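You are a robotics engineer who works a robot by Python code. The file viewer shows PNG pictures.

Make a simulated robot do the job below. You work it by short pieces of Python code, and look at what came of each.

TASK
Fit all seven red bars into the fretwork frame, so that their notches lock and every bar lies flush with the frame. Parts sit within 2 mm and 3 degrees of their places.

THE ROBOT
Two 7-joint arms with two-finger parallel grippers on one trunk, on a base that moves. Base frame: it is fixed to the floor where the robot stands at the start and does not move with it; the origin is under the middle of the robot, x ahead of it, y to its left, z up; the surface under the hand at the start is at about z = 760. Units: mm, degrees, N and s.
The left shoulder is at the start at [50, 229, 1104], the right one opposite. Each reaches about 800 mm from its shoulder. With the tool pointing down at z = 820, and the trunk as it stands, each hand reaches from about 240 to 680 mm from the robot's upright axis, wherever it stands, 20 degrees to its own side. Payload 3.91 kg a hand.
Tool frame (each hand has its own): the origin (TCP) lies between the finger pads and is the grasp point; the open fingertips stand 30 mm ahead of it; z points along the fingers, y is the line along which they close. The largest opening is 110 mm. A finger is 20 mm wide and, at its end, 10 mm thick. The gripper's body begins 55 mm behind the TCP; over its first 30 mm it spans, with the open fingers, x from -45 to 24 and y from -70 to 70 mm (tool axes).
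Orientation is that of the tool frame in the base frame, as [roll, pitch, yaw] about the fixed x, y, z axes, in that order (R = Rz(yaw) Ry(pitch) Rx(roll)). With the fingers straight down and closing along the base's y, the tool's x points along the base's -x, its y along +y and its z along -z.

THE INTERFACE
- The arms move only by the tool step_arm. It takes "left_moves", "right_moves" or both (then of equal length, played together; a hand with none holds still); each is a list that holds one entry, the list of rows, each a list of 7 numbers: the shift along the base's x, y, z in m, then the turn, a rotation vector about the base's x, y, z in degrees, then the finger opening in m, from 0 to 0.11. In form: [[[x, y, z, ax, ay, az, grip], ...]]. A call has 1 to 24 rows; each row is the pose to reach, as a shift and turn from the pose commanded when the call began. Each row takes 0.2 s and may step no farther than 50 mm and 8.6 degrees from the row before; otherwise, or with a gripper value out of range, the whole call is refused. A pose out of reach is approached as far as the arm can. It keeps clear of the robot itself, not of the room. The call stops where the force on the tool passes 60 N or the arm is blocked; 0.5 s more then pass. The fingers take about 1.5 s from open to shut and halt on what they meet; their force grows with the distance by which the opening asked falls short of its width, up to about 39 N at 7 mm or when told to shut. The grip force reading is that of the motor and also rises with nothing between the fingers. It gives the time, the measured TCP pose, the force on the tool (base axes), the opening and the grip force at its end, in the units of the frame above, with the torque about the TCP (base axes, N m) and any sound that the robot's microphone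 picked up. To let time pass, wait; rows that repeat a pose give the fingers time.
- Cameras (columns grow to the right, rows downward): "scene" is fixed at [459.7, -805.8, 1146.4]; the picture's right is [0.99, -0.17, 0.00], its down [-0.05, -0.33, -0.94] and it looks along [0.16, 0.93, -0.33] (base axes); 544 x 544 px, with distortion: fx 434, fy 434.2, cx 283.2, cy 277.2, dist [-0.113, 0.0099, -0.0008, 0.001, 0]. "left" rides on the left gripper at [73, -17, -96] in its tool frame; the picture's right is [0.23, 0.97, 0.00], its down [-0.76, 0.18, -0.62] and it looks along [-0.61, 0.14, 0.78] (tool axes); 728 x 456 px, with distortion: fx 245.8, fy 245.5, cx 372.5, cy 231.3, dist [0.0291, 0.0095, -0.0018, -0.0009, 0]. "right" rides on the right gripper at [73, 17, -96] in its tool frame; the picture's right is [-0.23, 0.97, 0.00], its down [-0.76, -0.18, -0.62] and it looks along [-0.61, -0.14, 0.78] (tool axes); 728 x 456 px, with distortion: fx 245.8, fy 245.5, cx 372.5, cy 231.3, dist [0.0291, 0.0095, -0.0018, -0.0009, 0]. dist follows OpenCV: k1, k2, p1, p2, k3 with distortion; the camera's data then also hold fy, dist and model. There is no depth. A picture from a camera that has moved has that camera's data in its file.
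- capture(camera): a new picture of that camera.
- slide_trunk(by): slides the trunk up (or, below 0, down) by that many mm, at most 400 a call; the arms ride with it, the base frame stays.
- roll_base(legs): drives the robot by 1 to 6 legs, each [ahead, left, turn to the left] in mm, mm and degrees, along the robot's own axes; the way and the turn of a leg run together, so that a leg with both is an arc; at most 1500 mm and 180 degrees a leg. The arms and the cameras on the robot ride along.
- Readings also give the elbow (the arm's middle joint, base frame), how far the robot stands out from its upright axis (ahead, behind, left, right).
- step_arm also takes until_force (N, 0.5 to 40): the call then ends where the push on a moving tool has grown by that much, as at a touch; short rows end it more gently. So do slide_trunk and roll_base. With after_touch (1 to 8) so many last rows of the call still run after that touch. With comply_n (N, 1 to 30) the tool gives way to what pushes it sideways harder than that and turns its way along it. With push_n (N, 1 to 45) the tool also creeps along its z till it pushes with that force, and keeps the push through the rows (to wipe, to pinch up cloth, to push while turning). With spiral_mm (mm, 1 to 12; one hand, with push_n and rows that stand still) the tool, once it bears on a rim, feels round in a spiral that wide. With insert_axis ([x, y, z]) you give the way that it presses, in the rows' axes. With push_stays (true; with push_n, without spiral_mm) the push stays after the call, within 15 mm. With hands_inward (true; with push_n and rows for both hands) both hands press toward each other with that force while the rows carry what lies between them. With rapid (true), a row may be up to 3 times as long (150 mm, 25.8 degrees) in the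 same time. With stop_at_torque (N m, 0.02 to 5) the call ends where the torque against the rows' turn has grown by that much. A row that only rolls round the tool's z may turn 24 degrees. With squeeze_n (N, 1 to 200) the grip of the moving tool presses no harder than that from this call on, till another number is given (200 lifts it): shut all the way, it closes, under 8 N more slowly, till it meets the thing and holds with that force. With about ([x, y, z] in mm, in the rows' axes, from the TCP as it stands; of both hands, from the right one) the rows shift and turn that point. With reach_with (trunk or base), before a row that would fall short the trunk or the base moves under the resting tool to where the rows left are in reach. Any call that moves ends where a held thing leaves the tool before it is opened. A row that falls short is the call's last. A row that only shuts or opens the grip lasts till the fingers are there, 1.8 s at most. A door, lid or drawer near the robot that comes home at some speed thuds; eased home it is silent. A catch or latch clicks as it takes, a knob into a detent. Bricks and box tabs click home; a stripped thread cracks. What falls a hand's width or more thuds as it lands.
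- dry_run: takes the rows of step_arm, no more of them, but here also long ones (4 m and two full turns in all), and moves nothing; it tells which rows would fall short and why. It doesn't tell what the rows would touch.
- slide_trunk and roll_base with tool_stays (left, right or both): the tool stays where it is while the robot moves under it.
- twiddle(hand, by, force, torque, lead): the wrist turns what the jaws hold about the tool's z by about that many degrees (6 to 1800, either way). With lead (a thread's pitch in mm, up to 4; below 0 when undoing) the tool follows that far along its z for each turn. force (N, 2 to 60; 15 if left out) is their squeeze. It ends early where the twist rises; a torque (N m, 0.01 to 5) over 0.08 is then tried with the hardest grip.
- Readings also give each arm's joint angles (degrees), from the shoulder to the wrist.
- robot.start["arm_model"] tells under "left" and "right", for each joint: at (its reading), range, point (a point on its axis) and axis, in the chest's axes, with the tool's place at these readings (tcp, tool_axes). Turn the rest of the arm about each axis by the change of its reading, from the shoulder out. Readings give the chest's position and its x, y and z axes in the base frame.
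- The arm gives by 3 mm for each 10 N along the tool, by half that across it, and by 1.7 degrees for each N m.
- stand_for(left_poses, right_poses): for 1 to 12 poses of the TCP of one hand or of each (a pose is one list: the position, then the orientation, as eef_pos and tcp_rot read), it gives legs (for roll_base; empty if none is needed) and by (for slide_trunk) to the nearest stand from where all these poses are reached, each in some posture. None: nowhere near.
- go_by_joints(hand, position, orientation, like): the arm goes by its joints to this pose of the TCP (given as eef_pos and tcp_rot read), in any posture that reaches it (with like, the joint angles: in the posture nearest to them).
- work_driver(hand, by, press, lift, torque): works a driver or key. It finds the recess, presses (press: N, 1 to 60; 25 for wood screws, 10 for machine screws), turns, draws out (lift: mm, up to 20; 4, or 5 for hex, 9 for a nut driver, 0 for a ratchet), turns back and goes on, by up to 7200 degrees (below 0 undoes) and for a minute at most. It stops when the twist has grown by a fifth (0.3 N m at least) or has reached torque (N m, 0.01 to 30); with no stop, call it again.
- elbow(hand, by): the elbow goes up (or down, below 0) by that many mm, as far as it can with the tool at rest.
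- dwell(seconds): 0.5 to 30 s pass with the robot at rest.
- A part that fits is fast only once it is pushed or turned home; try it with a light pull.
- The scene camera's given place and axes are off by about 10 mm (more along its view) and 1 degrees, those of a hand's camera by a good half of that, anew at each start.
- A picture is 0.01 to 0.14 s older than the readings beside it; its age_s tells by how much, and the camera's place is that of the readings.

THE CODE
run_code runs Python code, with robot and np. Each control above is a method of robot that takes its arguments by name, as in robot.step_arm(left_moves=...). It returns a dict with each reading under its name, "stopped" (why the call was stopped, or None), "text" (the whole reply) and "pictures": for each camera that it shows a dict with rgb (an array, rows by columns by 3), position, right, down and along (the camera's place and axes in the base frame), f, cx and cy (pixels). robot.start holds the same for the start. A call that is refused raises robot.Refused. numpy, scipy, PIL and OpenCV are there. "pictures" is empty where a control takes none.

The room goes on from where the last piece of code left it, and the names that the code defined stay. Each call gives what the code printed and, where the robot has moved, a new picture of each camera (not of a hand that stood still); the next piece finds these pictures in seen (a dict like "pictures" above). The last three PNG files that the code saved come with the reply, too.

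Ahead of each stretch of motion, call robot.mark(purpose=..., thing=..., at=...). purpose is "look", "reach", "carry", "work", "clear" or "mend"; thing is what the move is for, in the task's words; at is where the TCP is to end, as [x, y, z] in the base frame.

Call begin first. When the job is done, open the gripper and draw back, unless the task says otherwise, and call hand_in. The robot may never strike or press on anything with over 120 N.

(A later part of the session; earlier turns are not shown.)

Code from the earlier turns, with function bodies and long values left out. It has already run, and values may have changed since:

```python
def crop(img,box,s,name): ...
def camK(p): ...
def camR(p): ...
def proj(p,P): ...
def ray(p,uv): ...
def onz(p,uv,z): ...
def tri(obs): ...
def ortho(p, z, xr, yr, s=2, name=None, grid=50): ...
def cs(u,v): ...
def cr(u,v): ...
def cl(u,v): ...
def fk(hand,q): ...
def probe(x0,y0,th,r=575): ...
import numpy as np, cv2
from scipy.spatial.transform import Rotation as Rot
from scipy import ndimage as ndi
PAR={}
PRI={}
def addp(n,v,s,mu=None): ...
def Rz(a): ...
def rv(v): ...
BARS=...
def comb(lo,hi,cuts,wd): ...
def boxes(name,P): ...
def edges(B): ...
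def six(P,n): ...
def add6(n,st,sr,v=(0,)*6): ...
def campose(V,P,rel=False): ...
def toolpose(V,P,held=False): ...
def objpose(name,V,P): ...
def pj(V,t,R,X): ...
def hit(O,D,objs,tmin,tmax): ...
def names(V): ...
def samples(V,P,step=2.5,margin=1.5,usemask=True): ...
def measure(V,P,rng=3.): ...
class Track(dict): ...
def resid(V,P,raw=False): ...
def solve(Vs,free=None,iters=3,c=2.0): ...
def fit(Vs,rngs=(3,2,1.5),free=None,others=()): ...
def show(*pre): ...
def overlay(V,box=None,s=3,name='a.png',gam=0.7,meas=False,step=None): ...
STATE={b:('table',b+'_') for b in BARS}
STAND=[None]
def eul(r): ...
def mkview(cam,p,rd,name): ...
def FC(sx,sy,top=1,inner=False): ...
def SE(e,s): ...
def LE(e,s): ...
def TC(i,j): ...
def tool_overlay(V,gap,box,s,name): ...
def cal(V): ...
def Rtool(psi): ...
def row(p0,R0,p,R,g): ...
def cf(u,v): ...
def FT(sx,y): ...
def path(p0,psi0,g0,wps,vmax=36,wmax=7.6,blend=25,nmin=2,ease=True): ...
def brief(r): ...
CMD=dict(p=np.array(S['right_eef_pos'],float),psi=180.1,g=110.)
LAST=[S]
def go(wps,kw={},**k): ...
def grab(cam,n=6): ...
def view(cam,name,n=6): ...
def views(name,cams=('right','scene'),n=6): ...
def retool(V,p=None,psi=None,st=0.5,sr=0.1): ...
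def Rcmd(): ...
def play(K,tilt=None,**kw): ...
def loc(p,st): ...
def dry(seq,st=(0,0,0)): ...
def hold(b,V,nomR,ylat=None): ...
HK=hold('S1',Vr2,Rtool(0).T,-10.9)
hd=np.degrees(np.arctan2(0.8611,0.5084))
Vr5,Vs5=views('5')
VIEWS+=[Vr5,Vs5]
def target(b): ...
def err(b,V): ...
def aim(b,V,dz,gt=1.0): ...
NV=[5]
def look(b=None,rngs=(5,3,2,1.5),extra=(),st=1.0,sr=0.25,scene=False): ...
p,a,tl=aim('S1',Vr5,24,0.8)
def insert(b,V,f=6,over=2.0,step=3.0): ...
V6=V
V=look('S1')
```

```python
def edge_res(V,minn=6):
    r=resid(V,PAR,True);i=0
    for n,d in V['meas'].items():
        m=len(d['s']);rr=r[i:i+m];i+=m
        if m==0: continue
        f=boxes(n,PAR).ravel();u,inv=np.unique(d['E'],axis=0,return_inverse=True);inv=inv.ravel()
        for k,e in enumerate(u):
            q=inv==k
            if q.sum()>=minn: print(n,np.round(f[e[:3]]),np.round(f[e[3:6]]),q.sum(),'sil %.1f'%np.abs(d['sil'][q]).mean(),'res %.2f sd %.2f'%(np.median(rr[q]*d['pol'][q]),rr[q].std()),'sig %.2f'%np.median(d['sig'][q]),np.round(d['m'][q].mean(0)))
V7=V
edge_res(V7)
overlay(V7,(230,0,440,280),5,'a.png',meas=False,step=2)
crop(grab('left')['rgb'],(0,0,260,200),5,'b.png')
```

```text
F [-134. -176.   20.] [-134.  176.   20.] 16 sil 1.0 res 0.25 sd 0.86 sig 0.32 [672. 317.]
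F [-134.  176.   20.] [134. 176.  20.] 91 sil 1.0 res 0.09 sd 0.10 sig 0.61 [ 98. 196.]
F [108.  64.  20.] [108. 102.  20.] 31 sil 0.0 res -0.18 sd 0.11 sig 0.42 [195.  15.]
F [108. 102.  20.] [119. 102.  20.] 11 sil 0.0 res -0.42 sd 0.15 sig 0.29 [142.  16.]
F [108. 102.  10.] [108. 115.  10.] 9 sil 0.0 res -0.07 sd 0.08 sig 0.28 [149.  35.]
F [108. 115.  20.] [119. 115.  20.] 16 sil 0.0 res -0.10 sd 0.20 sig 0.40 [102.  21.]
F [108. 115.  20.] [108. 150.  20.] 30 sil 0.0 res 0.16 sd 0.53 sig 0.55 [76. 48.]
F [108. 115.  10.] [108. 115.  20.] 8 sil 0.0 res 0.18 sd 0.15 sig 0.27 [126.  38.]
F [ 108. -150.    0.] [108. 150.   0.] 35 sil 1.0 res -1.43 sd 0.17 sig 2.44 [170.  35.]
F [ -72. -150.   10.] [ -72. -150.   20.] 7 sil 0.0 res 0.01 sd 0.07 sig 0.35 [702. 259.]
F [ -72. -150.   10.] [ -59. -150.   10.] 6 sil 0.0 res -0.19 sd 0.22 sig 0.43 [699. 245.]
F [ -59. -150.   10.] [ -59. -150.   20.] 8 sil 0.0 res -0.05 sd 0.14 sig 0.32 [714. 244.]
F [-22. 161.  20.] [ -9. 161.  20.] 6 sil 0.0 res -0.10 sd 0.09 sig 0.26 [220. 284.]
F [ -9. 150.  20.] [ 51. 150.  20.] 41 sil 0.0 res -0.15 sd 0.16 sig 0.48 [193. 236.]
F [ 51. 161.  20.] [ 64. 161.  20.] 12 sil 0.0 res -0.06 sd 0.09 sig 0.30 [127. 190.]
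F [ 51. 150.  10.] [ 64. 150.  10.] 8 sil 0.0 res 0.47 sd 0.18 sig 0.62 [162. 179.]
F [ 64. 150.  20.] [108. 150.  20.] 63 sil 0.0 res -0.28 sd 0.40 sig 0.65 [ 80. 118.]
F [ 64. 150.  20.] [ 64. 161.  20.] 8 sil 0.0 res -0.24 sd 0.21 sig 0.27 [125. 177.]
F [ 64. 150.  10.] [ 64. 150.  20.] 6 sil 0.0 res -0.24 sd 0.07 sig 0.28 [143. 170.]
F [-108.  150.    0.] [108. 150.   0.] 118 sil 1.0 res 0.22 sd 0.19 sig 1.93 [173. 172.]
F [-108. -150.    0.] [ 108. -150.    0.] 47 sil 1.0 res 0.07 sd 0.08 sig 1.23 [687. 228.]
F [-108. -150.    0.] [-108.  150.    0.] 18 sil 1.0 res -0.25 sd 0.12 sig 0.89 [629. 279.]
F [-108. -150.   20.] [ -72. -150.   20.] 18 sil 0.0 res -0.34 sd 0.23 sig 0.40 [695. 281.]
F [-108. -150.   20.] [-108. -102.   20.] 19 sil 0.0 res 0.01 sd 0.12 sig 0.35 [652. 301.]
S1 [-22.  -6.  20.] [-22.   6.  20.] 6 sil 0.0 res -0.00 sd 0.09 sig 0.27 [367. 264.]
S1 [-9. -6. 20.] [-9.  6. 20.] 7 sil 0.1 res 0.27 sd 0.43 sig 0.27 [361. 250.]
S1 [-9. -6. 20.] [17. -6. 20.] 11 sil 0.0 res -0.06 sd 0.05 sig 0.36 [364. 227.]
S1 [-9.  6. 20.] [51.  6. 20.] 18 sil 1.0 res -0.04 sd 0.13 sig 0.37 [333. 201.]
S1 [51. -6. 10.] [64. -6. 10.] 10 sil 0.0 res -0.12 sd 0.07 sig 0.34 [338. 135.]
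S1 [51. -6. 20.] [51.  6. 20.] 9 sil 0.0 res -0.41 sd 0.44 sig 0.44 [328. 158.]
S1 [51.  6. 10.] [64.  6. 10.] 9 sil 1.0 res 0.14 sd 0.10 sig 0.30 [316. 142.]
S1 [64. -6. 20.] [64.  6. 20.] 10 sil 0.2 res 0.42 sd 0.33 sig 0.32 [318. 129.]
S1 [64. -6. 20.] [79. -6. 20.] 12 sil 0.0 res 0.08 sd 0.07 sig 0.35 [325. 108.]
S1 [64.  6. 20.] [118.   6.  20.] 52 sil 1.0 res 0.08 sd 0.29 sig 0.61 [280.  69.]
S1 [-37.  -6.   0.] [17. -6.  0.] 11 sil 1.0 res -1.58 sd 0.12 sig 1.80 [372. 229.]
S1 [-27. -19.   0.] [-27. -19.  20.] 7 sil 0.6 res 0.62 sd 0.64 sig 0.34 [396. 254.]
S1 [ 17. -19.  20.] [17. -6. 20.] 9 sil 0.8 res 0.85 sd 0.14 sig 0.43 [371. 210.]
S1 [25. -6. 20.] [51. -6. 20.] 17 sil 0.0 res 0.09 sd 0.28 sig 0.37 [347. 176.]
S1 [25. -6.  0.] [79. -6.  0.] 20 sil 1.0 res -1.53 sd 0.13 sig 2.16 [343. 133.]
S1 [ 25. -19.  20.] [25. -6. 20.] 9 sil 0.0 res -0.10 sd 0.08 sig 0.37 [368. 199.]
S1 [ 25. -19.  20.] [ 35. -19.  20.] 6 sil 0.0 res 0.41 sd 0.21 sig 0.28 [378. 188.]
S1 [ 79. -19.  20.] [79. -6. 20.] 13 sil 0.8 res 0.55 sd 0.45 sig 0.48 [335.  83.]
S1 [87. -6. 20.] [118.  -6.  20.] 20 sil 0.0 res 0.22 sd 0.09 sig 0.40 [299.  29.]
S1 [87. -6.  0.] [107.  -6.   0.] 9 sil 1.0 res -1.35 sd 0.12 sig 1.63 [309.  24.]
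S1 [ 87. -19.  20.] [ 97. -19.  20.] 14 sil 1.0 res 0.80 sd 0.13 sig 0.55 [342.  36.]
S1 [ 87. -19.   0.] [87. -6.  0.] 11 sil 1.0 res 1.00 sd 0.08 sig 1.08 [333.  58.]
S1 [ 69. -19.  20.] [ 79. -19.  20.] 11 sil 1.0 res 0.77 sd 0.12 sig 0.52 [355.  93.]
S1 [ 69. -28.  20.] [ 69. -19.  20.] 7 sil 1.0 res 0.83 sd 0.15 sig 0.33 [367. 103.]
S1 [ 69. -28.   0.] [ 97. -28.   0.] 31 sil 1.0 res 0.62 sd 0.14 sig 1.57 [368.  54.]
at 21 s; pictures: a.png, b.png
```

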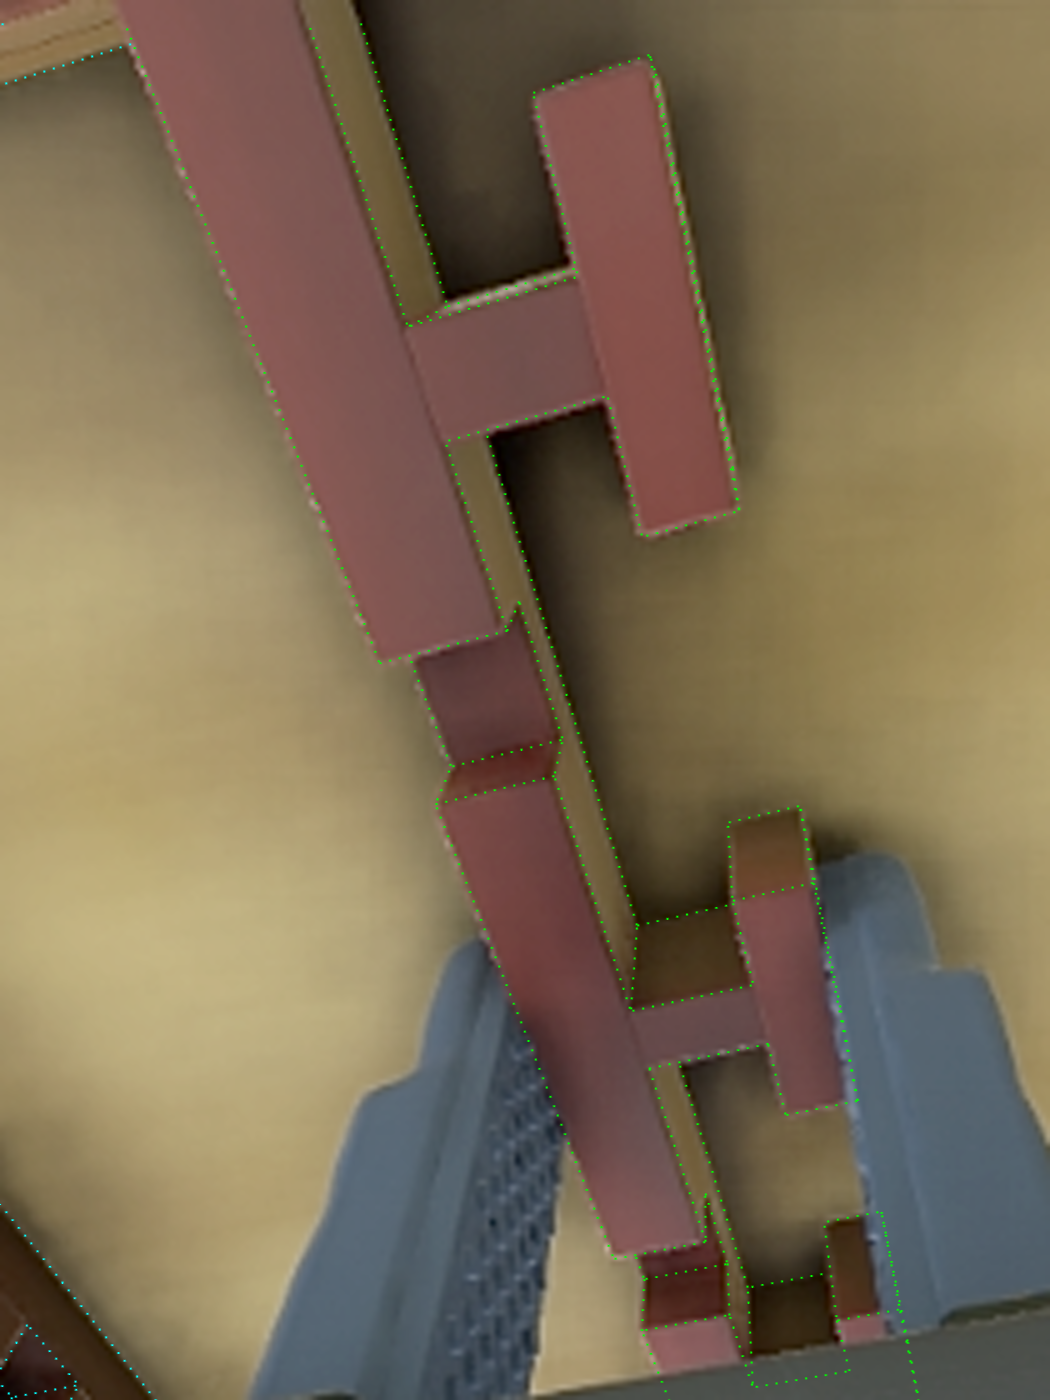

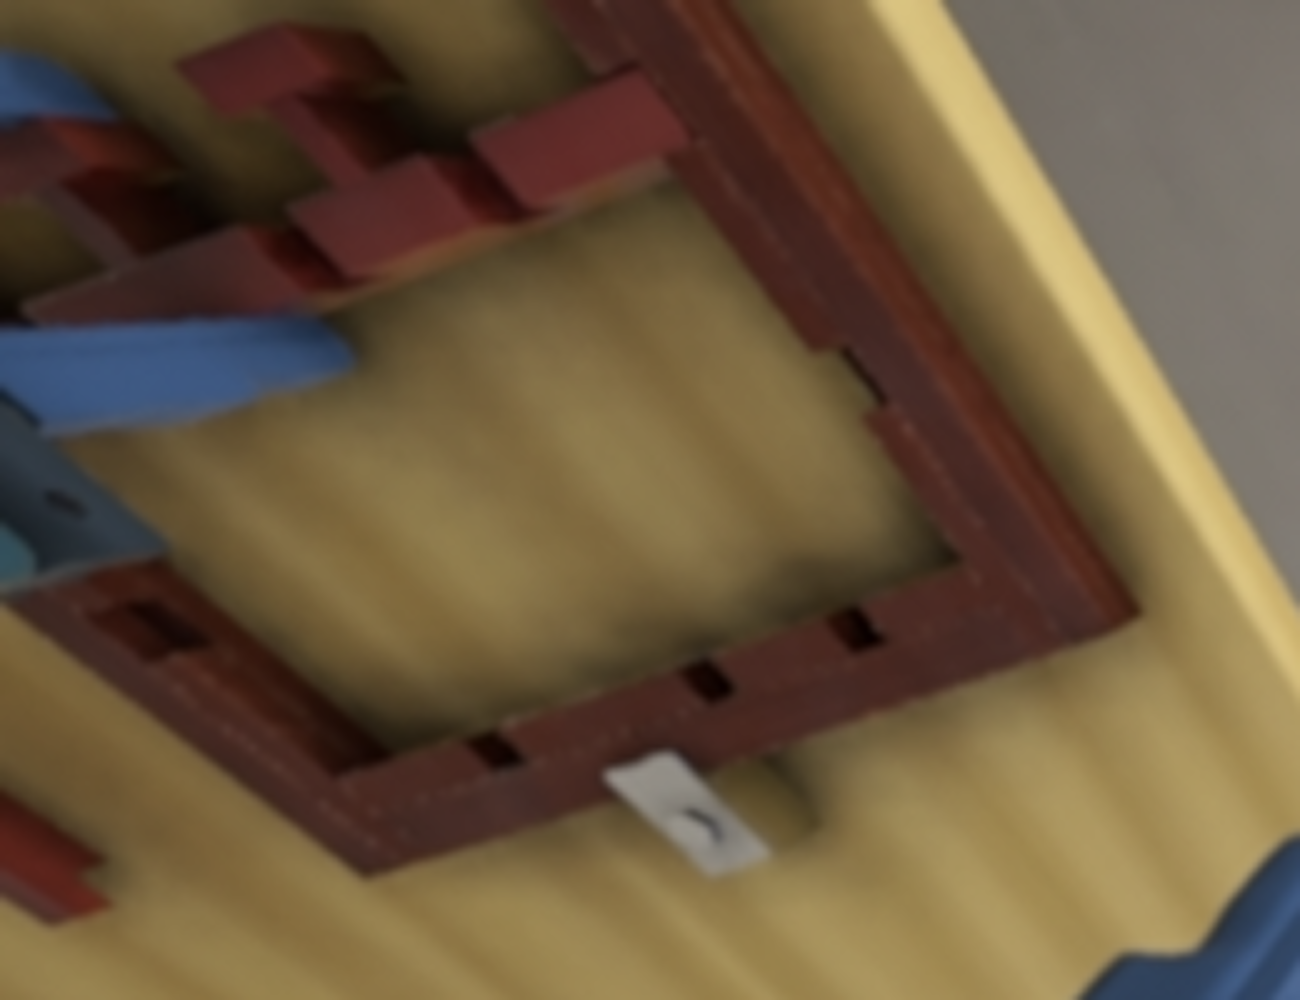

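```python
def measure(V,P,rng=3.):
    SM=samples(V,P);out={}
    if not SM: return out
    if 'chr' not in V:
        rgb=V['rgb'].astype(float);V['chr']=ndi.spline_filter(1.0*(rgb[...,0]-rgb[...,1]),3)
    dense=samples(V,P,1.0,0.3,False)
    from scipy.spatial import cKDTree
    auv=np.vstack([d['uv'] for d in dense.values()]);an=np.vstack([d['n'] for d in dense.values()]);tree=cKDTree(auv)
    o=np.arange(-rng-1.5,rng+1.51,0.25)
    for n,d in SM.items():
        if n in V.get('skip',()) or len(d['s'])==0: continue
        uv,nr=d['uv'],d['n'];tg=np.c_[nr[:,1],-nr[:,0]]
        near=np.full(len(uv),12.)
        for i,nb in enumerate(tree.query_ball_point(uv,11)):
            dd=auv[nb]-uv[i];pn=np.abs(dd@nr[i]);m=(np.abs(dd@tg[i])<1.0)&(pn>0.25)&(np.abs(an[nb]@nr[i])>0.6)
            if m.any(): near[i]=pn[m].min()
        G=[]
        for ch in ('gray','chr'):
            prof=0
            for k in (-0.8,0,0.8):
                q=uv[:,None,:]+nr[:,None,:]*o[None,:,None]+k*tg[:,None,:]
                prof=prof+ndi.map_coordinates(V[ch],[q[...,1],q[...,0]],order=3,prefilter=False,mode='nearest')/3
            G.append(prof[:,4:]-prof[:,:-4])
        g=G[0];oo=o[2:-2];sc=np.hypot(*G)
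        lim=np.minimum(rng,np.maximum(near/2,1.0))[:,None]
        okk=(np.abs(oo)[None]<=lim)|((oo[None]*d['sil'][:,None]>0)&(np.abs(oo)[None]<=rng))
        if rng>2.5: okk|=(d['sil']!=0)[:,None]&(np.abs(oo)[None]<=rng)
        sc2=np.where(okk,sc,-1e3);j=np.clip(sc2.argmax(1),1,len(oo)-2);r=np.arange(len(j))
        a,b,c=sc[r,j-1],sc[r,j],sc[r,j+1];pk=(b>=a)&(b>=c)
        off=oo[j]+0.25*0.5*(a-c)/np.minimum(a-2*b+c,-1e-9)
        nn=V.get('near',2.5)
        ok=pk&np.where(d['sil']!=0,b>5,(b>4)&(near>nn)&(d['E'][:,6]==1))
        sig=np.sqrt(0.2**2+(3/np.maximum(b,1))**2)*np.where(near<nn,2.5,1)*np.where((d['zl']<0.1)&(d['X'][:,2]<P['zt']+2),2,1)*V.get('sig',1)
        cnt=np.bincount(d['id'][ok],minlength=d['id'].max()+1)[d['id']]
        sig=sig*np.sqrt(1+cnt/12.)
        out[n]=dict(E=d['E'][ok],s=d['s'][ok],m=(uv+nr*off[:,None])[ok],n=nr[ok],pol=(g[r,j]/np.maximum(b,1e-6))[ok],sig=sig[ok],sil=d['sil'][ok])
    return out
Vl7=view('left','7');Vl7['HT'],Vl7['HR']=V7['T'],V7['TR'];Vl7['key']='vL_';add6('vL_',3,0.3)
Vl7['skip']=['S1'];fit([Vl7],(5,3,2),free=lambda k:k.startswith('vL_'));Vl7['skip']=[]
VIEWS+=[V7,Vl7]
fit(VIEWS,(2,1.5,1.5))
show('cam_r','bias','HS1');show('st1','v_6_r','v_7_r');show('F','h','dh','w','nw','s','a','fw','t','zt','X','Y','S1');
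for V in (Vr5,V6,V7): err('S1',V)
overlay(Vl7,(0,0,260,200),5,'b.png')
```

```text
7_left 390 mad 0.27 | 
0_scene 1264 mad 0.16 | 0_right 1076 mad 0.19 | 0_left 1246 mad 0.22 | 1_right 817 mad 0.27 | 1_scene 213 mad 0.19 | 2_right 1101 mad 0.35 | 3_right 830 mad 0.18 | 4_right 899 mad 0.17 | 5_right 1291 mad 0.16 | 5_scene 46 mad 0.34 | 6_right 1210 mad 0.18 | 7_right 1177 mad 0.28 | 7_left 571 mad 0.33 | 
cam_right_x=2.06(0.24)  cam_right_y=3.17(0.27)  cam_right_z=-1.79(0.41)  cam_right_a=0.29(0.05)  cam_right_b=0.44(0.06)  cam_right_c=0.28(0.07)  bias_scene=0.20(0.02)  bias_left=0.37(0.03)  bias_right=0.16(0.01)  HS1_6_x=-19.81(0.22)  HS1_6_y=-10.88(0.19)  HS1_6_z=34.06(0.40)  HS1_6_a=0.30(0.06)  HS1_6_b=-0.13(0.06)  HS1_6_c=-0.27(0.08)  HS1_v6_x=-19.91(0.22)  HS1_v6_y=-10.92(0.19)  HS1_v6_z=34.11(0.41)  HS1_v6_a=0.49(0.09)  HS1_v6_b=-0.35(0.08)  HS1_v6_c=-0.29(0.08)  HS1_v7_x=-19.80(0.22)  HS1_v7_y=-10.88(0.19)  HS1_v7_z=34.18(0.41)  HS1_v7_a=0.24(0.11)  HS1_v7_b=-0.06(0.08)  HS1_v7_c=-0.22(0.08)
st1_x=0.30(0.79)  st1_y=0.66(0.92)  st1_z=-0.70(0.43)  st1_a=-0.02(0.07)  st1_b=0.05(0.07)  st1_c=0.18(0.09)  v_6_right_x=-0.11(0.40)  v_6_right_y=-0.15(0.41)  v_6_right_z=-0.94(0.38)  v_6_right_a=0.07(0.07)  v_6_right_b=-0.03(0.07)  v_6_right_c=0.01(0.08)  v_7_right_x=0.42(0.41)  v_7_right_y=0.11(0.41)  v_7_right_z=0.77(0.39)  v_7_right_a=0.11(0.07)  v_7_right_b=0.12(0.07)  v_7_right_c=-0.02(0.08)
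h=19.70(0.04)  dh=-0.02(0.03)  w=11.85(0.02)  nw=13.21(0.03)  sw=13.09(0.03)  ax=107.97(0.19)  ay=150.16(0.27)  sd=10.57(0.03)  fw=25.54(0.05)  ten=9.75(0.06)  sh=0.57(0.10)  X1=-65.94(0.12)  X2=-15.97(0.05)  X3=57.96(0.10)  Y1=-95.96(0.18)  Y2=-41.93(0.10)  Y3=58.05(0.17)  Y4=108.00(0.19)  tt=8.36(0.02)  ts=7.80(0.03)  zt=758.89(0.50)  Fx=553.04(0.55)  Fy=156.06(0.73)  Fa=-0.06(0.07)  S1o=27.75(0.05)  S1c0=-40.93(0.10)  S1l0=27.81(0.14)  S1c1=21.13(0.05)  S1l1=27.50(0.07)  S1c2=82.99(0.15)  S1l2=27.84(0.06)  S1_x=535.30(0.28)  S1_y=-237.04(0.27)  S1_a=201.08(0.08)  S1b_x=603.40(0.33)  S1b_y=-243.89(0.29)  S1b_a=201.83(0.07)  st1_x=0.30(0.79)  st1_y=0.66(0.92)  st1_z=-0.70(0.43)  st1_a=-0.02(0.07)  st1_b=0.05(0.07)  st1_c=0.18(0.09)
S1 offset [ 3.22 -6.68 56.21] rot [ 0.248  0.227 -0.014]
S1 offset [-0.05 -0.26 23.22] rot [ 0.376  0.086 -0.047]
S1 offset [ 0.5   0.07 -0.21] rot [ 0.171 -0.046 -0.082]
at 21 s; pictures: b.png
```

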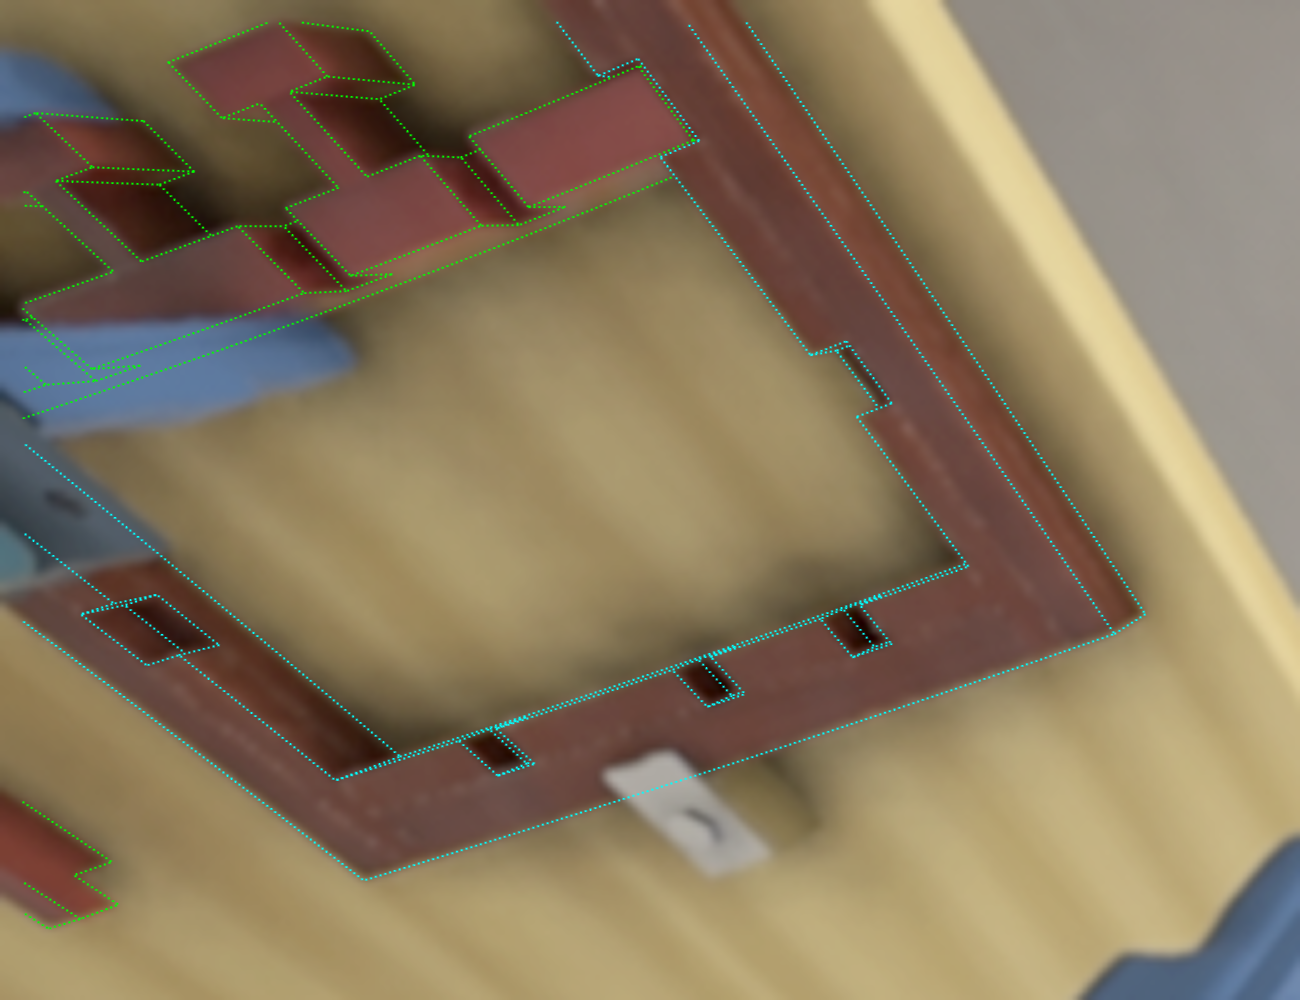

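```python
for k,v in dict(ax=108,ay=150,X1=-66,X2=-16,X3=58,Y1=-96,Y2=-42,Y3=58,Y4=108,sd=10.6,sh=0.6).items(): PAR[k]=v;PRI[k]=(v,0.03)
for b in ('S2','S3','S4'):
    PAR[b+'o']=PAR['S1o'];PRI[b+'o']=(PAR['S1o'],0.1)
    for k in BARS[b][3]:
        addp(b+'c%d'%k,[-41,21,83][k],0.1);addp(b+'l%d'%k,27.8,0.15)
solve(VIEWS,None,2)
GR=dict(L1=(0,14),L2=(0,14),L3=(0,14))
def tocmd(P,psi):
    dt,dR=six(PAR,'st1_');c=np.array([550,150,780.])
    return c+dR.T@(np.array(P)-c-dt),psi-PAR['st1_c']
def grasp_pose(b,psi_near,psi_place):
    k=STATE[b][1];P=np.array([PAR[k+'x'],PAR[k+'y'],PAR['zt']+34])+Rz(PAR[k+'a'])@[*GR[b],0]
    a=psi_place+PAR[k+'a']-0.27;a=psi_near+(a-psi_near+180)%360-180
    return P,a
def placed(b,V):
    e,r=err(b,V);k='P%s_'%b;add6(k,[0.6,0.6,1],[0.5,0.5,0.3]);STATE[b]=('placed',k)
def release(b,V,gap,d=(0,0,0.8)):
    placed(b,V);p=CMD['p']+d
    robot.mark(purpose='clear',thing='red bar just fitted',at=[float(v) for v in p+[0,0,35]])
    rows=[list(p)+[CMD['psi'],gap]]
    if np.abs(d).max()>0: rows=[list(p)+[CMD['psi'],0]]+rows
    return play(np.array(rows))
release('S1',V7,44,(-0.5,0,0.8))
g,a=tocmd(*grasp_pose('L3',-90,90));print(g,a)
robot.mark(purpose='reach',thing='second red bar (long, one notch down)',at=[float(v) for v in g])
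p=CMD['p'].copy()
r=go([(p+[0,0,33],CMD['psi'],44),(p+[12,-10,55],CMD['psi']-3,42),(g+[-25,20,55],a+6,24),(g+[0,0,36],a,22)],dict(tilt=(0,0)))
V8=look();show('L3_')
overlay(V8,(0,0,728,456),2,'a.png')
```

```text
S1 offset [ 0.48  0.12 -0.24] rot [ 0.153 -0.066 -0.095]
t 22.0 stop None pos [572.9, 203.3, 792.7] rot [-180.0, -0.1, -0.4] F [-0.1, -0.1, 1.0] M [0.01, 0.04, -0.04] gap 44.0 0.0 
  q [64.7, 53.0, -80.8, 107.0, -107.8, 83.8, 113.6] chest [151.7, -43.0, 1104.3]
[903.55778748 -81.4134781  793.83894861] -91.61569541568169
t 25.8 stop None pos [904.5, -80.7, 827.6] rot [-179.8, -0.2, -91.6] F [-0.2, -1.3, -0.8] M [0.0, -0.01, -0.03] gap 21.2 0.0 
  q [56.8, 86.1, -71.1, 64.9, -86.0, 76.1, 129.0] chest [151.7, -43.0, 1104.3]
8_right 1489 mad 0.30 | 
v_8_right_x=-2.62(0.03)  v_8_right_y=-1.79(0.03)  v_8_right_z=-0.62(0.04)  v_8_right_a=-0.12(0.01)  v_8_right_b=-0.05(0.02)  v_8_right_c=-0.13(0.01)
L3_x=904.89(0.39)  L3_y=-65.71(0.65)  L3_a=178.84(0.09)
at 26 s; pictures: scene, right, a.png
```

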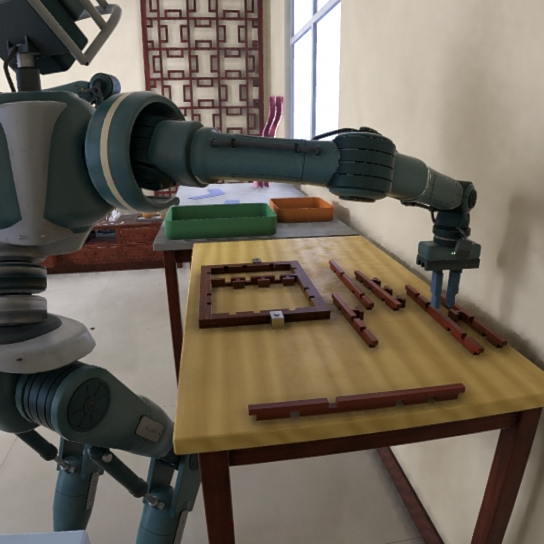

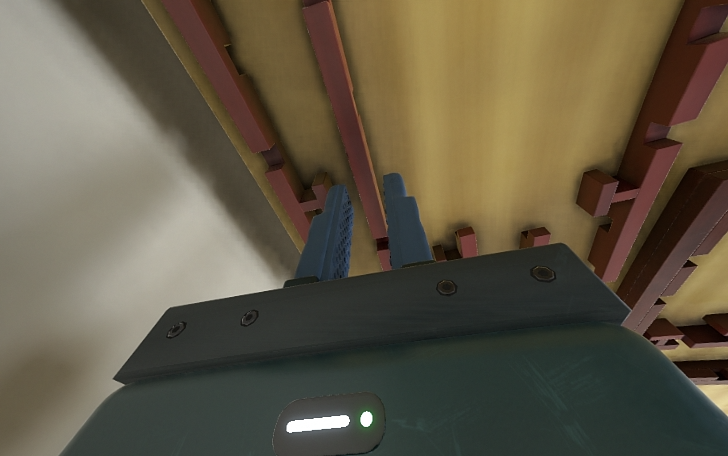

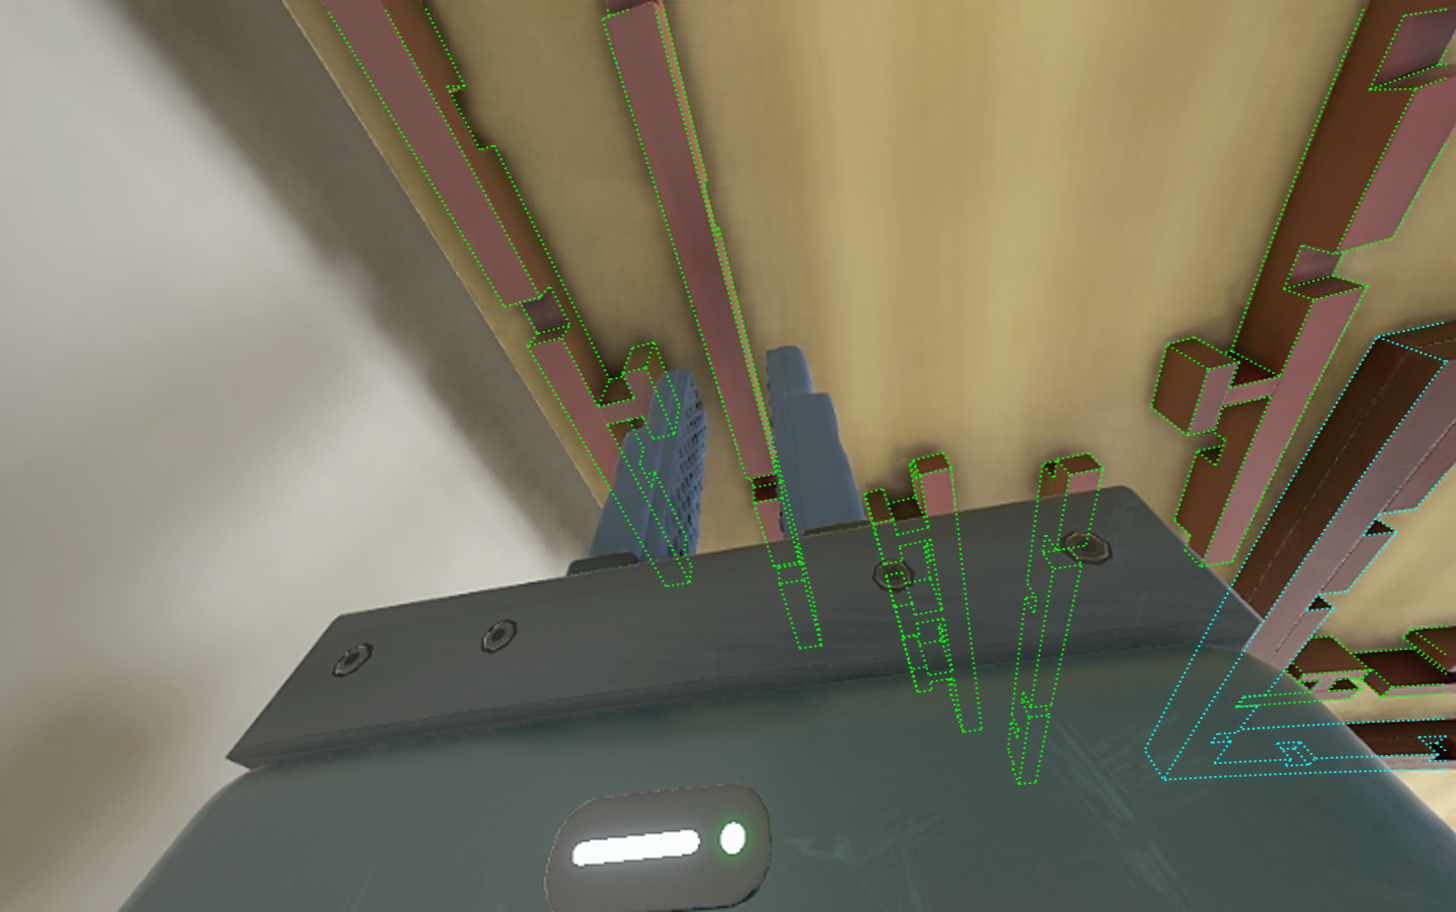

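```python
def refine(V,rngs=(1.5,)):
    fit([V],rngs,others=VIEWS);VIEWS.append(V)
def descend(b,V,psi_place,gap):
    P,a=grasp_pose(b,CMD['psi'],psi_place);T,TR=toolpose(V,PAR);psi=np.degrees(np.arctan2(TR[1,0],TR[0,0]))
    p=CMD['p']+P-T;a=CMD['psi']+(a-psi+180)%360-180;print('corr',np.round(P-T,2),round(a-CMD['psi'],2))
    assert np.hypot(*(P-T)[:2])<6 and abs(a-CMD['psi'])<2
    z0=CMD['p'][2]
    return play(np.array([[p[0],p[1],z0+(p[2]-z0)*s,a,gap] for s in (0.15,0.45,0.8,1)]))
def shut(): return play(np.array([list(CMD['p'])+[CMD['psi'],0]]))
refine(V8);show('L3_','S4_','S3_','v_8_r','st1','cam_r','PS1')
descend('L3',V8,90,22)
V9=look();refine(V9)
ot,oR=objpose('L3',V9,PAR);T,TR=toolpose(V9,PAR);d=(ot-T)@TR;print(d,Rot.from_matrix(TR.T@oR@Rtool(90)).as_rotvec(degrees=True))
overlay(V9,(0,0,728,456),2,'a.png')
assert abs(d[1])<2 and np.median(np.abs(resid(V9,PAR,True)))<0.35
shut()
HK=hold('L3',V9,Rtool(90).T,0.)
V10=look('L3')
overlay(V10,(230,0,480,300),4,'b.png')
```

```text
8_right 1489 mad 0.25 | 
cam_right_x=2.02(0.22)  cam_right_y=3.13(0.27)  cam_right_z=-1.86(0.37)  cam_right_a=0.29(0.05)  cam_right_b=0.47(0.06)  cam_right_c=0.22(0.06)  S3_x=724.89(0.34)  S3_y=-44.27(0.38)  S3_a=92.46(0.07)  S4_x=959.86(0.33)  S4_y=-92.26(0.61)  S4_a=90.08(0.08)  L3_x=905.05(0.34)  L3_y=-65.20(0.55)  L3_a=178.88(0.07)  st1_x=-0.43(0.66)  st1_y=0.60(0.53)  st1_z=-0.70(0.41)  st1_a=-0.03(0.06)  st1_b=0.06(0.06)  st1_c=0.10(0.08)  PS1_x=0.32(0.37)  PS1_y=-0.16(0.45)  PS1_z=0.24(0.21)  PS1_a=0.10(0.18)  PS1_b=0.17(0.12)  PS1_c=-0.07(0.15)  v_8_right_x=-1.32(0.56)  v_8_right_y=-0.57(0.60)  v_8_right_z=-0.35(0.53)  v_8_right_a=-0.16(0.08)  v_8_right_b=-0.06(0.08)  v_8_right_c=0.01(0.07)
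corr [  2.51   1.53 -35.55] 0.11
t 27.0 stop None pos [906.6, -77.6, 792.7] rot [-179.8, -0.2, -91.5] F [-0.4, 1.7, 0.5] M [-0.02, 0.0, 0.02] gap 21.2 0.0 
  q [53.6, 83.0, -72.5, 60.9, -84.7, 71.6, 127.5] chest [151.8, -43.0, 1104.3]
9_right 1099 mad 0.34 | 
v_9_right_x=-0.64(0.02)  v_9_right_y=-0.33(0.02)  v_9_right_z=0.63(0.03)  v_9_right_a=-0.06(0.01)  v_9_right_b=-0.16(0.02)  v_9_right_c=-0.07(0.01)
9_right 1098 mad 0.31 | 
[-13.80997765   0.78446434  34.93075286] [-0.09496949 -0.10343622 -0.32330807]
t 27.6 stop None pos [906.5, -77.7, 792.8] rot [-179.8, -0.2, -91.5] F [0.2, -0.9, -0.2] M [-0.01, -0.02, 0.0] gap 11.1 39.0 
  q [53.6, 83.0, -72.5, 61.0, -84.7, 71.6, 127.5] chest [151.7, -43.0, 1104.3]
10_right 1081 mad 0.28 | 
v_10_right_x=-0.60(0.04)  v_10_right_y=-0.23(0.03)  v_10_right_z=0.55(0.04)  v_10_right_a=-0.08(0.02)  v_10_right_b=-0.17(0.02)  v_10_right_c=-0.06(0.01)  HL3_v10_x=-13.41(0.25)  HL3_v10_y=0.01(0.13)  HL3_v10_z=34.69(0.71)  HL3_v10_a=0.37(0.18)  HL3_v10_b=0.88(0.56)  HL3_v10_c=-0.02(0.10)
at 28 s; pictures: scene, right, a.png, b.png
```

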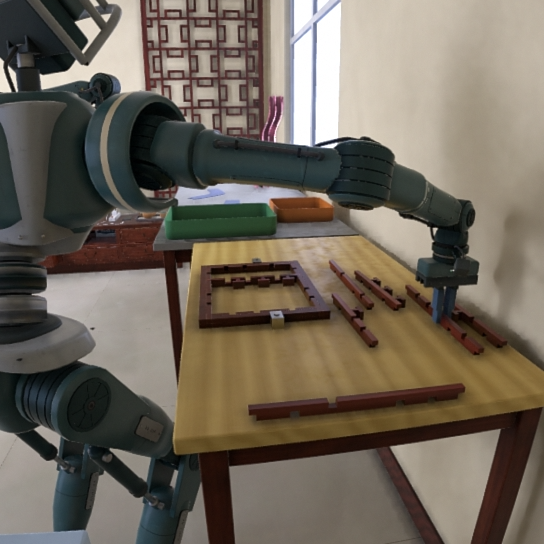

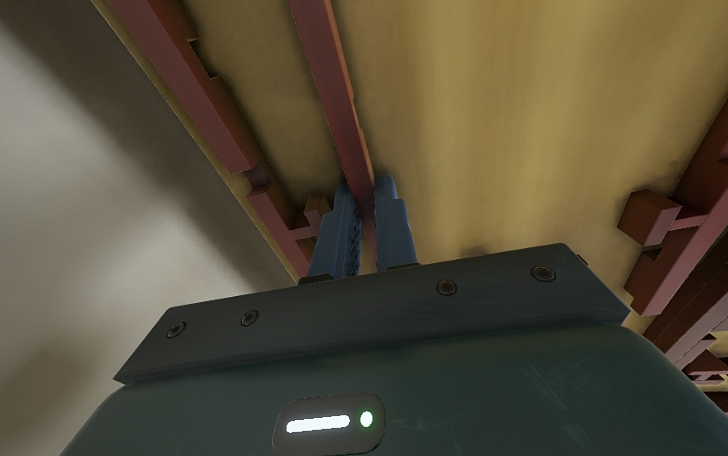

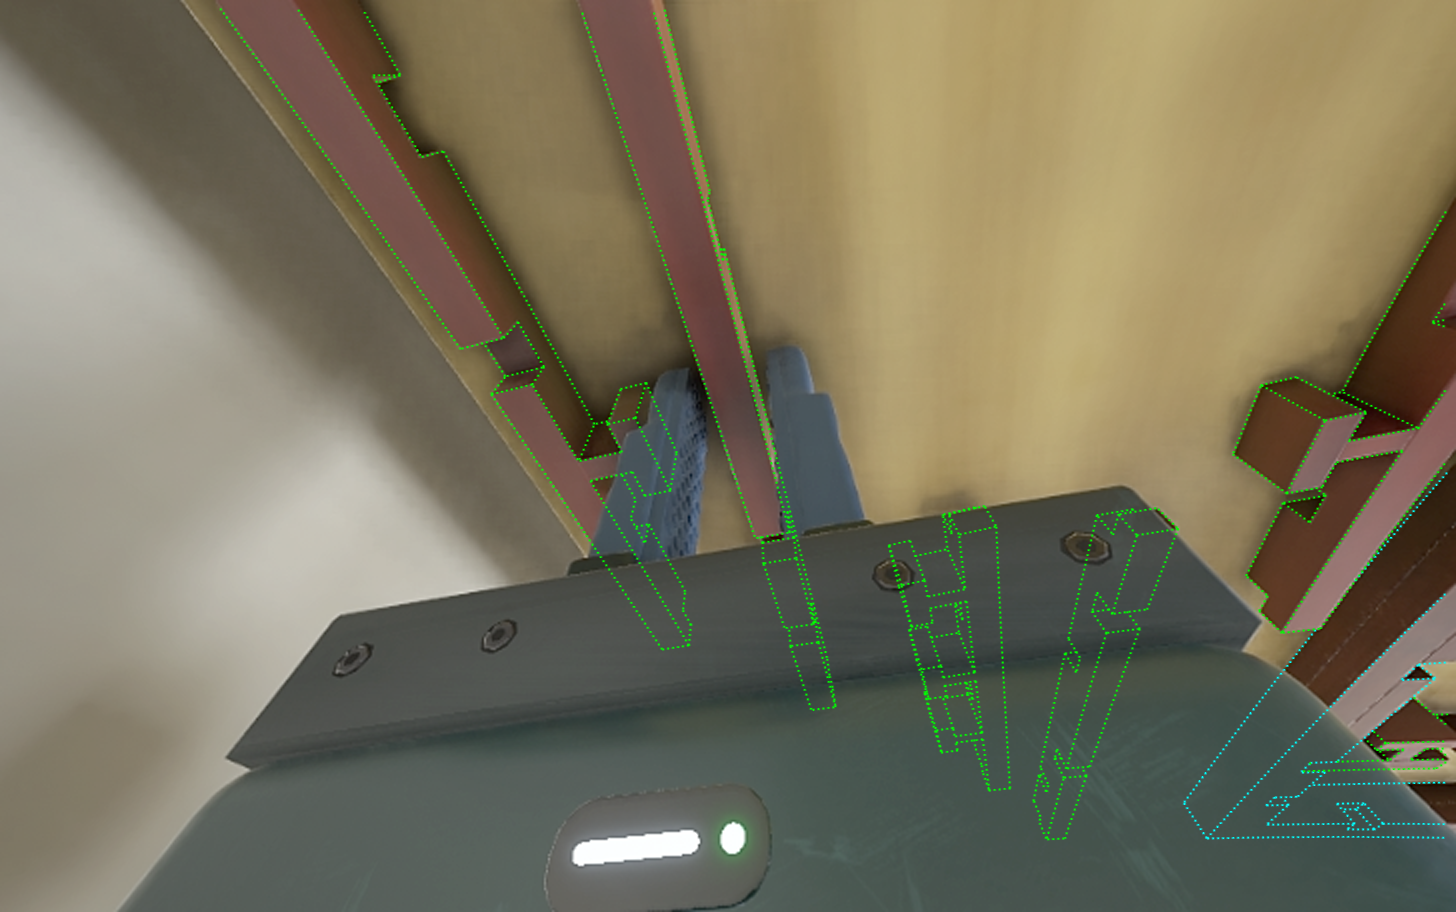

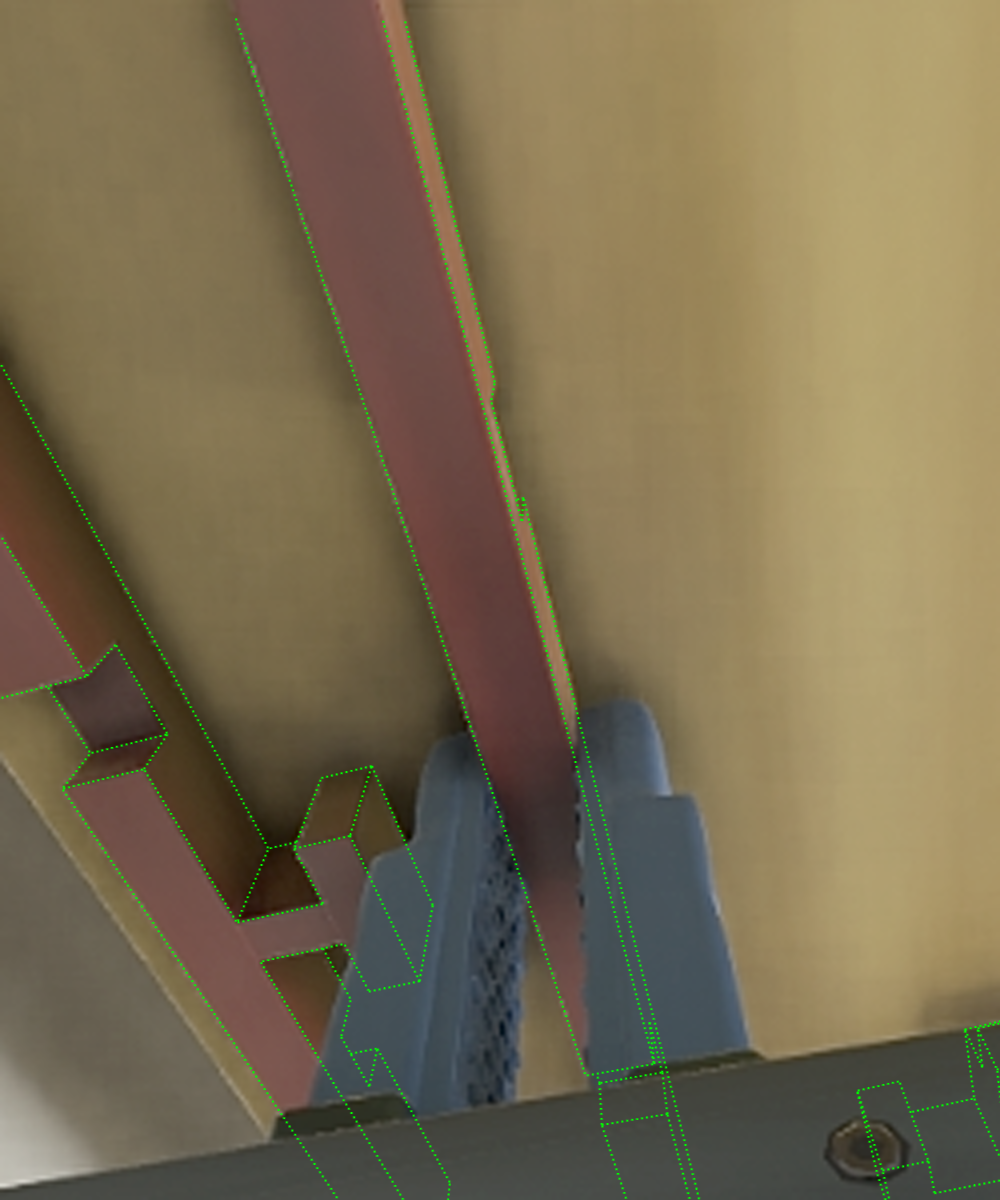

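```python
def hold(b,V,nomR,ylat):
    ot,oR=objpose(b,V,PAR);T,TR=toolpose(V,PAR);d=(ot-T)@TR;e=Rot.from_matrix(TR.T@oR@nomR.T).as_rotvec(degrees=True)
    k='H%s_g%d_'%(b,NV[0]);add6(k,[0.2,0.7,0.15],[0.3,0.1,0.5],[d[0],ylat,d[2],0.15,e[1],-0.25]);STATE[b]=('held',k,nomR);HP[b]=k;return k
HP={}
def look(b=None,rngs=(5,3,2,1.5),extra=(),st=1.0,sr=0.25,loose=1):
    NV[0]+=1;nm=str(NV[0]);pre=('v_%s_'%nm,)+tuple(extra)
    if b and STATE[b][0]=='held':
        old=STATE[b][1];k='H%s_v%s_'%(b,nm)
        for c in 'xyzabc': PAR[k+c]=PAR[old+c];PRI[k+c]=(PRI[HP[b]+c][0],PRI[HP[b]+c][1]*loose)
        STATE[b]=('held',k,STATE[b][2])
    V=views(nm,('right',))[0];retool(V,st=st,sr=sr)
    if b: pre+=(STATE[b][1],)
    fit([V],rngs,free=lambda k:k.startswith(pre))
    show(*[p+'r' if p.startswith('v_') else p for p in pre])
    return V
def side(V,b,cam):
    """independent look at bar b from the scene or left camera: offset from its place"""
    W=view(cam,V['name'].split('_')[0]);W['HT'],W['HR']=V['T'],V['TR']
    if cam=='left':
        k='vL%d_'%NV[0];add6(k,0.5,0.05,[PAR['vL_'+c] for c in 'xyzabc']);W['key']=k
        W['skip']=[n for n in names(W) if n!='F'];fit([W],(2,1.5),free=lambda q:q.startswith(k))
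    ot,oR=objpose(b,V,PAR);t,R=target(b);k='X%s%s%d_'%(b,cam,NV[0]);v=list(R.T@(ot-t))+list(Rot.from_matrix(R.T@oR).as_rotvec(degrees=True))
    add6(k,[1,1,0.3],[0.3,0.3,0.3],v);W['state'][b]=('placed',k);W['skip']=[n for n in names(W) if n!=b]
    fit([W],(2,1.5),free=lambda q:q.startswith(k));print(cam,'pred',np.round(v,2));show(k);return W
def over(b,V,dz):
    """command pose that would put the held bar dz above its place (open loop)"""
    s=STATE[b];dt,dR=six(PAR,s[1]);t,R=target(b);TR=R@s[2].T@dR.T
    return tocmd(t+[0,0,dz]-TR@dt,np.degrees(np.arctan2(TR[1,0],TR[0,0])))
HK=hold('L3',V9,Rtool(90).T,0.)
V10=look('L3')
g,a=over('L3',V10,26);print(g,a)
robot.mark(purpose='carry',thing='second red bar (long, one notch down)',at=[float(v) for v in g-[0,0,26]])
p=CMD['p'].copy()
r=go([(p+[0,0,34],CMD['psi'],0),(p+[-18,12,52],CMD['psi']+6,0),((755,48,848),0,0)])
V11=look('L3');W11=side(V11,'L3','scene')
r=go([(g+[10,-8,24],a-6,0),(g+[0,0,12],a,0),(g,a,0)])
V12=look('L3');err('L3',V12);W12=side(V12,'L3','left')
overlay(V12,(0,0,728,456),2,'a.png');overlay(W12,(0,0,260,200),5,'b.png');overlay(W11,(260,230,460,330),7,'c.png')
```

```text
11_right 1085 mad 0.28 | 
HL3_v11_x=-13.76(0.14)  HL3_v11_y=0.04(0.08)  HL3_v11_z=34.81(0.14)  HL3_v11_a=0.22(0.15)  HL3_v11_b=-0.03(0.10)  HL3_v11_c=-0.15(0.06)  v_11_right_x=-0.60(0.04)  v_11_right_y=-0.22(0.03)  v_11_right_z=0.55(0.04)  v_11_right_a=-0.09(0.02)  v_11_right_b=-0.17(0.02)  v_11_right_c=-0.05(0.01)
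[611.00667324 168.9907141  820.59594349] 89.75584071972989
t 31.2 stop None pos [754.7, 48.4, 846.8] rot [-180.0, 0.0, -0.1] F [0.0, 0.1, -0.9] M [0.01, -0.01, 0.01] gap 11.1 39.1 
  q [56.0, 84.2, -65.6, 100.7, -95.0, 81.4, 75.6] chest [151.8, -43.0, 1104.3]
12_right 1922 mad 0.37 | 
HL3_v12_x=-13.72(0.15)  HL3_v12_y=0.02(0.07)  HL3_v12_z=34.84(0.14)  HL3_v12_a=0.34(0.11)  HL3_v12_b=-0.06(0.10)  HL3_v12_c=-0.05(0.05)  v_12_right_x=-0.63(0.03)  v_12_right_y=-0.16(0.03)  v_12_right_z=0.58(0.02)  v_12_right_a=-0.05(0.01)  v_12_right_b=-0.19(0.02)  v_12_right_c=-0.02(0.00)
12_scene 64 mad 0.19 | 
scene pred [ 129.82 -107.24   53.92    0.26    0.12  -89.87]
XL3scene12_x=129.38(0.30)  XL3scene12_y=-107.90(0.61)  XL3scene12_z=53.69(0.23)  XL3scene12_a=0.16(0.23)  XL3scene12_b=0.20(0.23)  XL3scene12_c=-89.77(0.21)
t 34.7 stop None pos [610.8, 171.0, 819.7] rot [180.0, -0.2, 89.7] F [0.3, -0.3, -0.8] M [0.01, 0.03, 0.0] gap 11.1 38.9 
  q [61.5, 61.4, -72.8, 109.8, -105.4, 86.7, 16.6] chest [151.7, -43.0, 1104.1]
13_right 2085 mad 0.40 | 
HL3_v13_x=-13.79(0.14)  HL3_v13_y=0.02(0.06)  HL3_v13_z=34.90(0.14)  HL3_v13_a=0.41(0.10)  HL3_v13_b=-0.10(0.09)  HL3_v13_c=-0.02(0.04)  v_13_right_x=-0.87(0.02)  v_13_right_y=0.95(0.01)  v_13_right_z=0.17(0.02)  v_13_right_a=0.27(0.01)  v_13_right_b=-0.18(0.01)  v_13_right_c=-0.06(0.00)
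L3 offset [-0.95  1.04 26.04] rot [ 0.13   0.276 -0.186]
13_left 344 mad 0.31 | 
13_left 135 mad 0.29 | 
left pred [-0.95  1.04 26.04  0.13  0.28 -0.19]
XL3left13_x=-1.04(0.51)  XL3left13_y=1.20(0.16)  XL3left13_z=26.10(0.28)  XL3left13_a=0.12(0.22)  XL3left13_b=0.20(0.29)  XL3left13_c=-0.07(0.25)
at 35 s; pictures: scene, right, a.png, b.png, c.png
```

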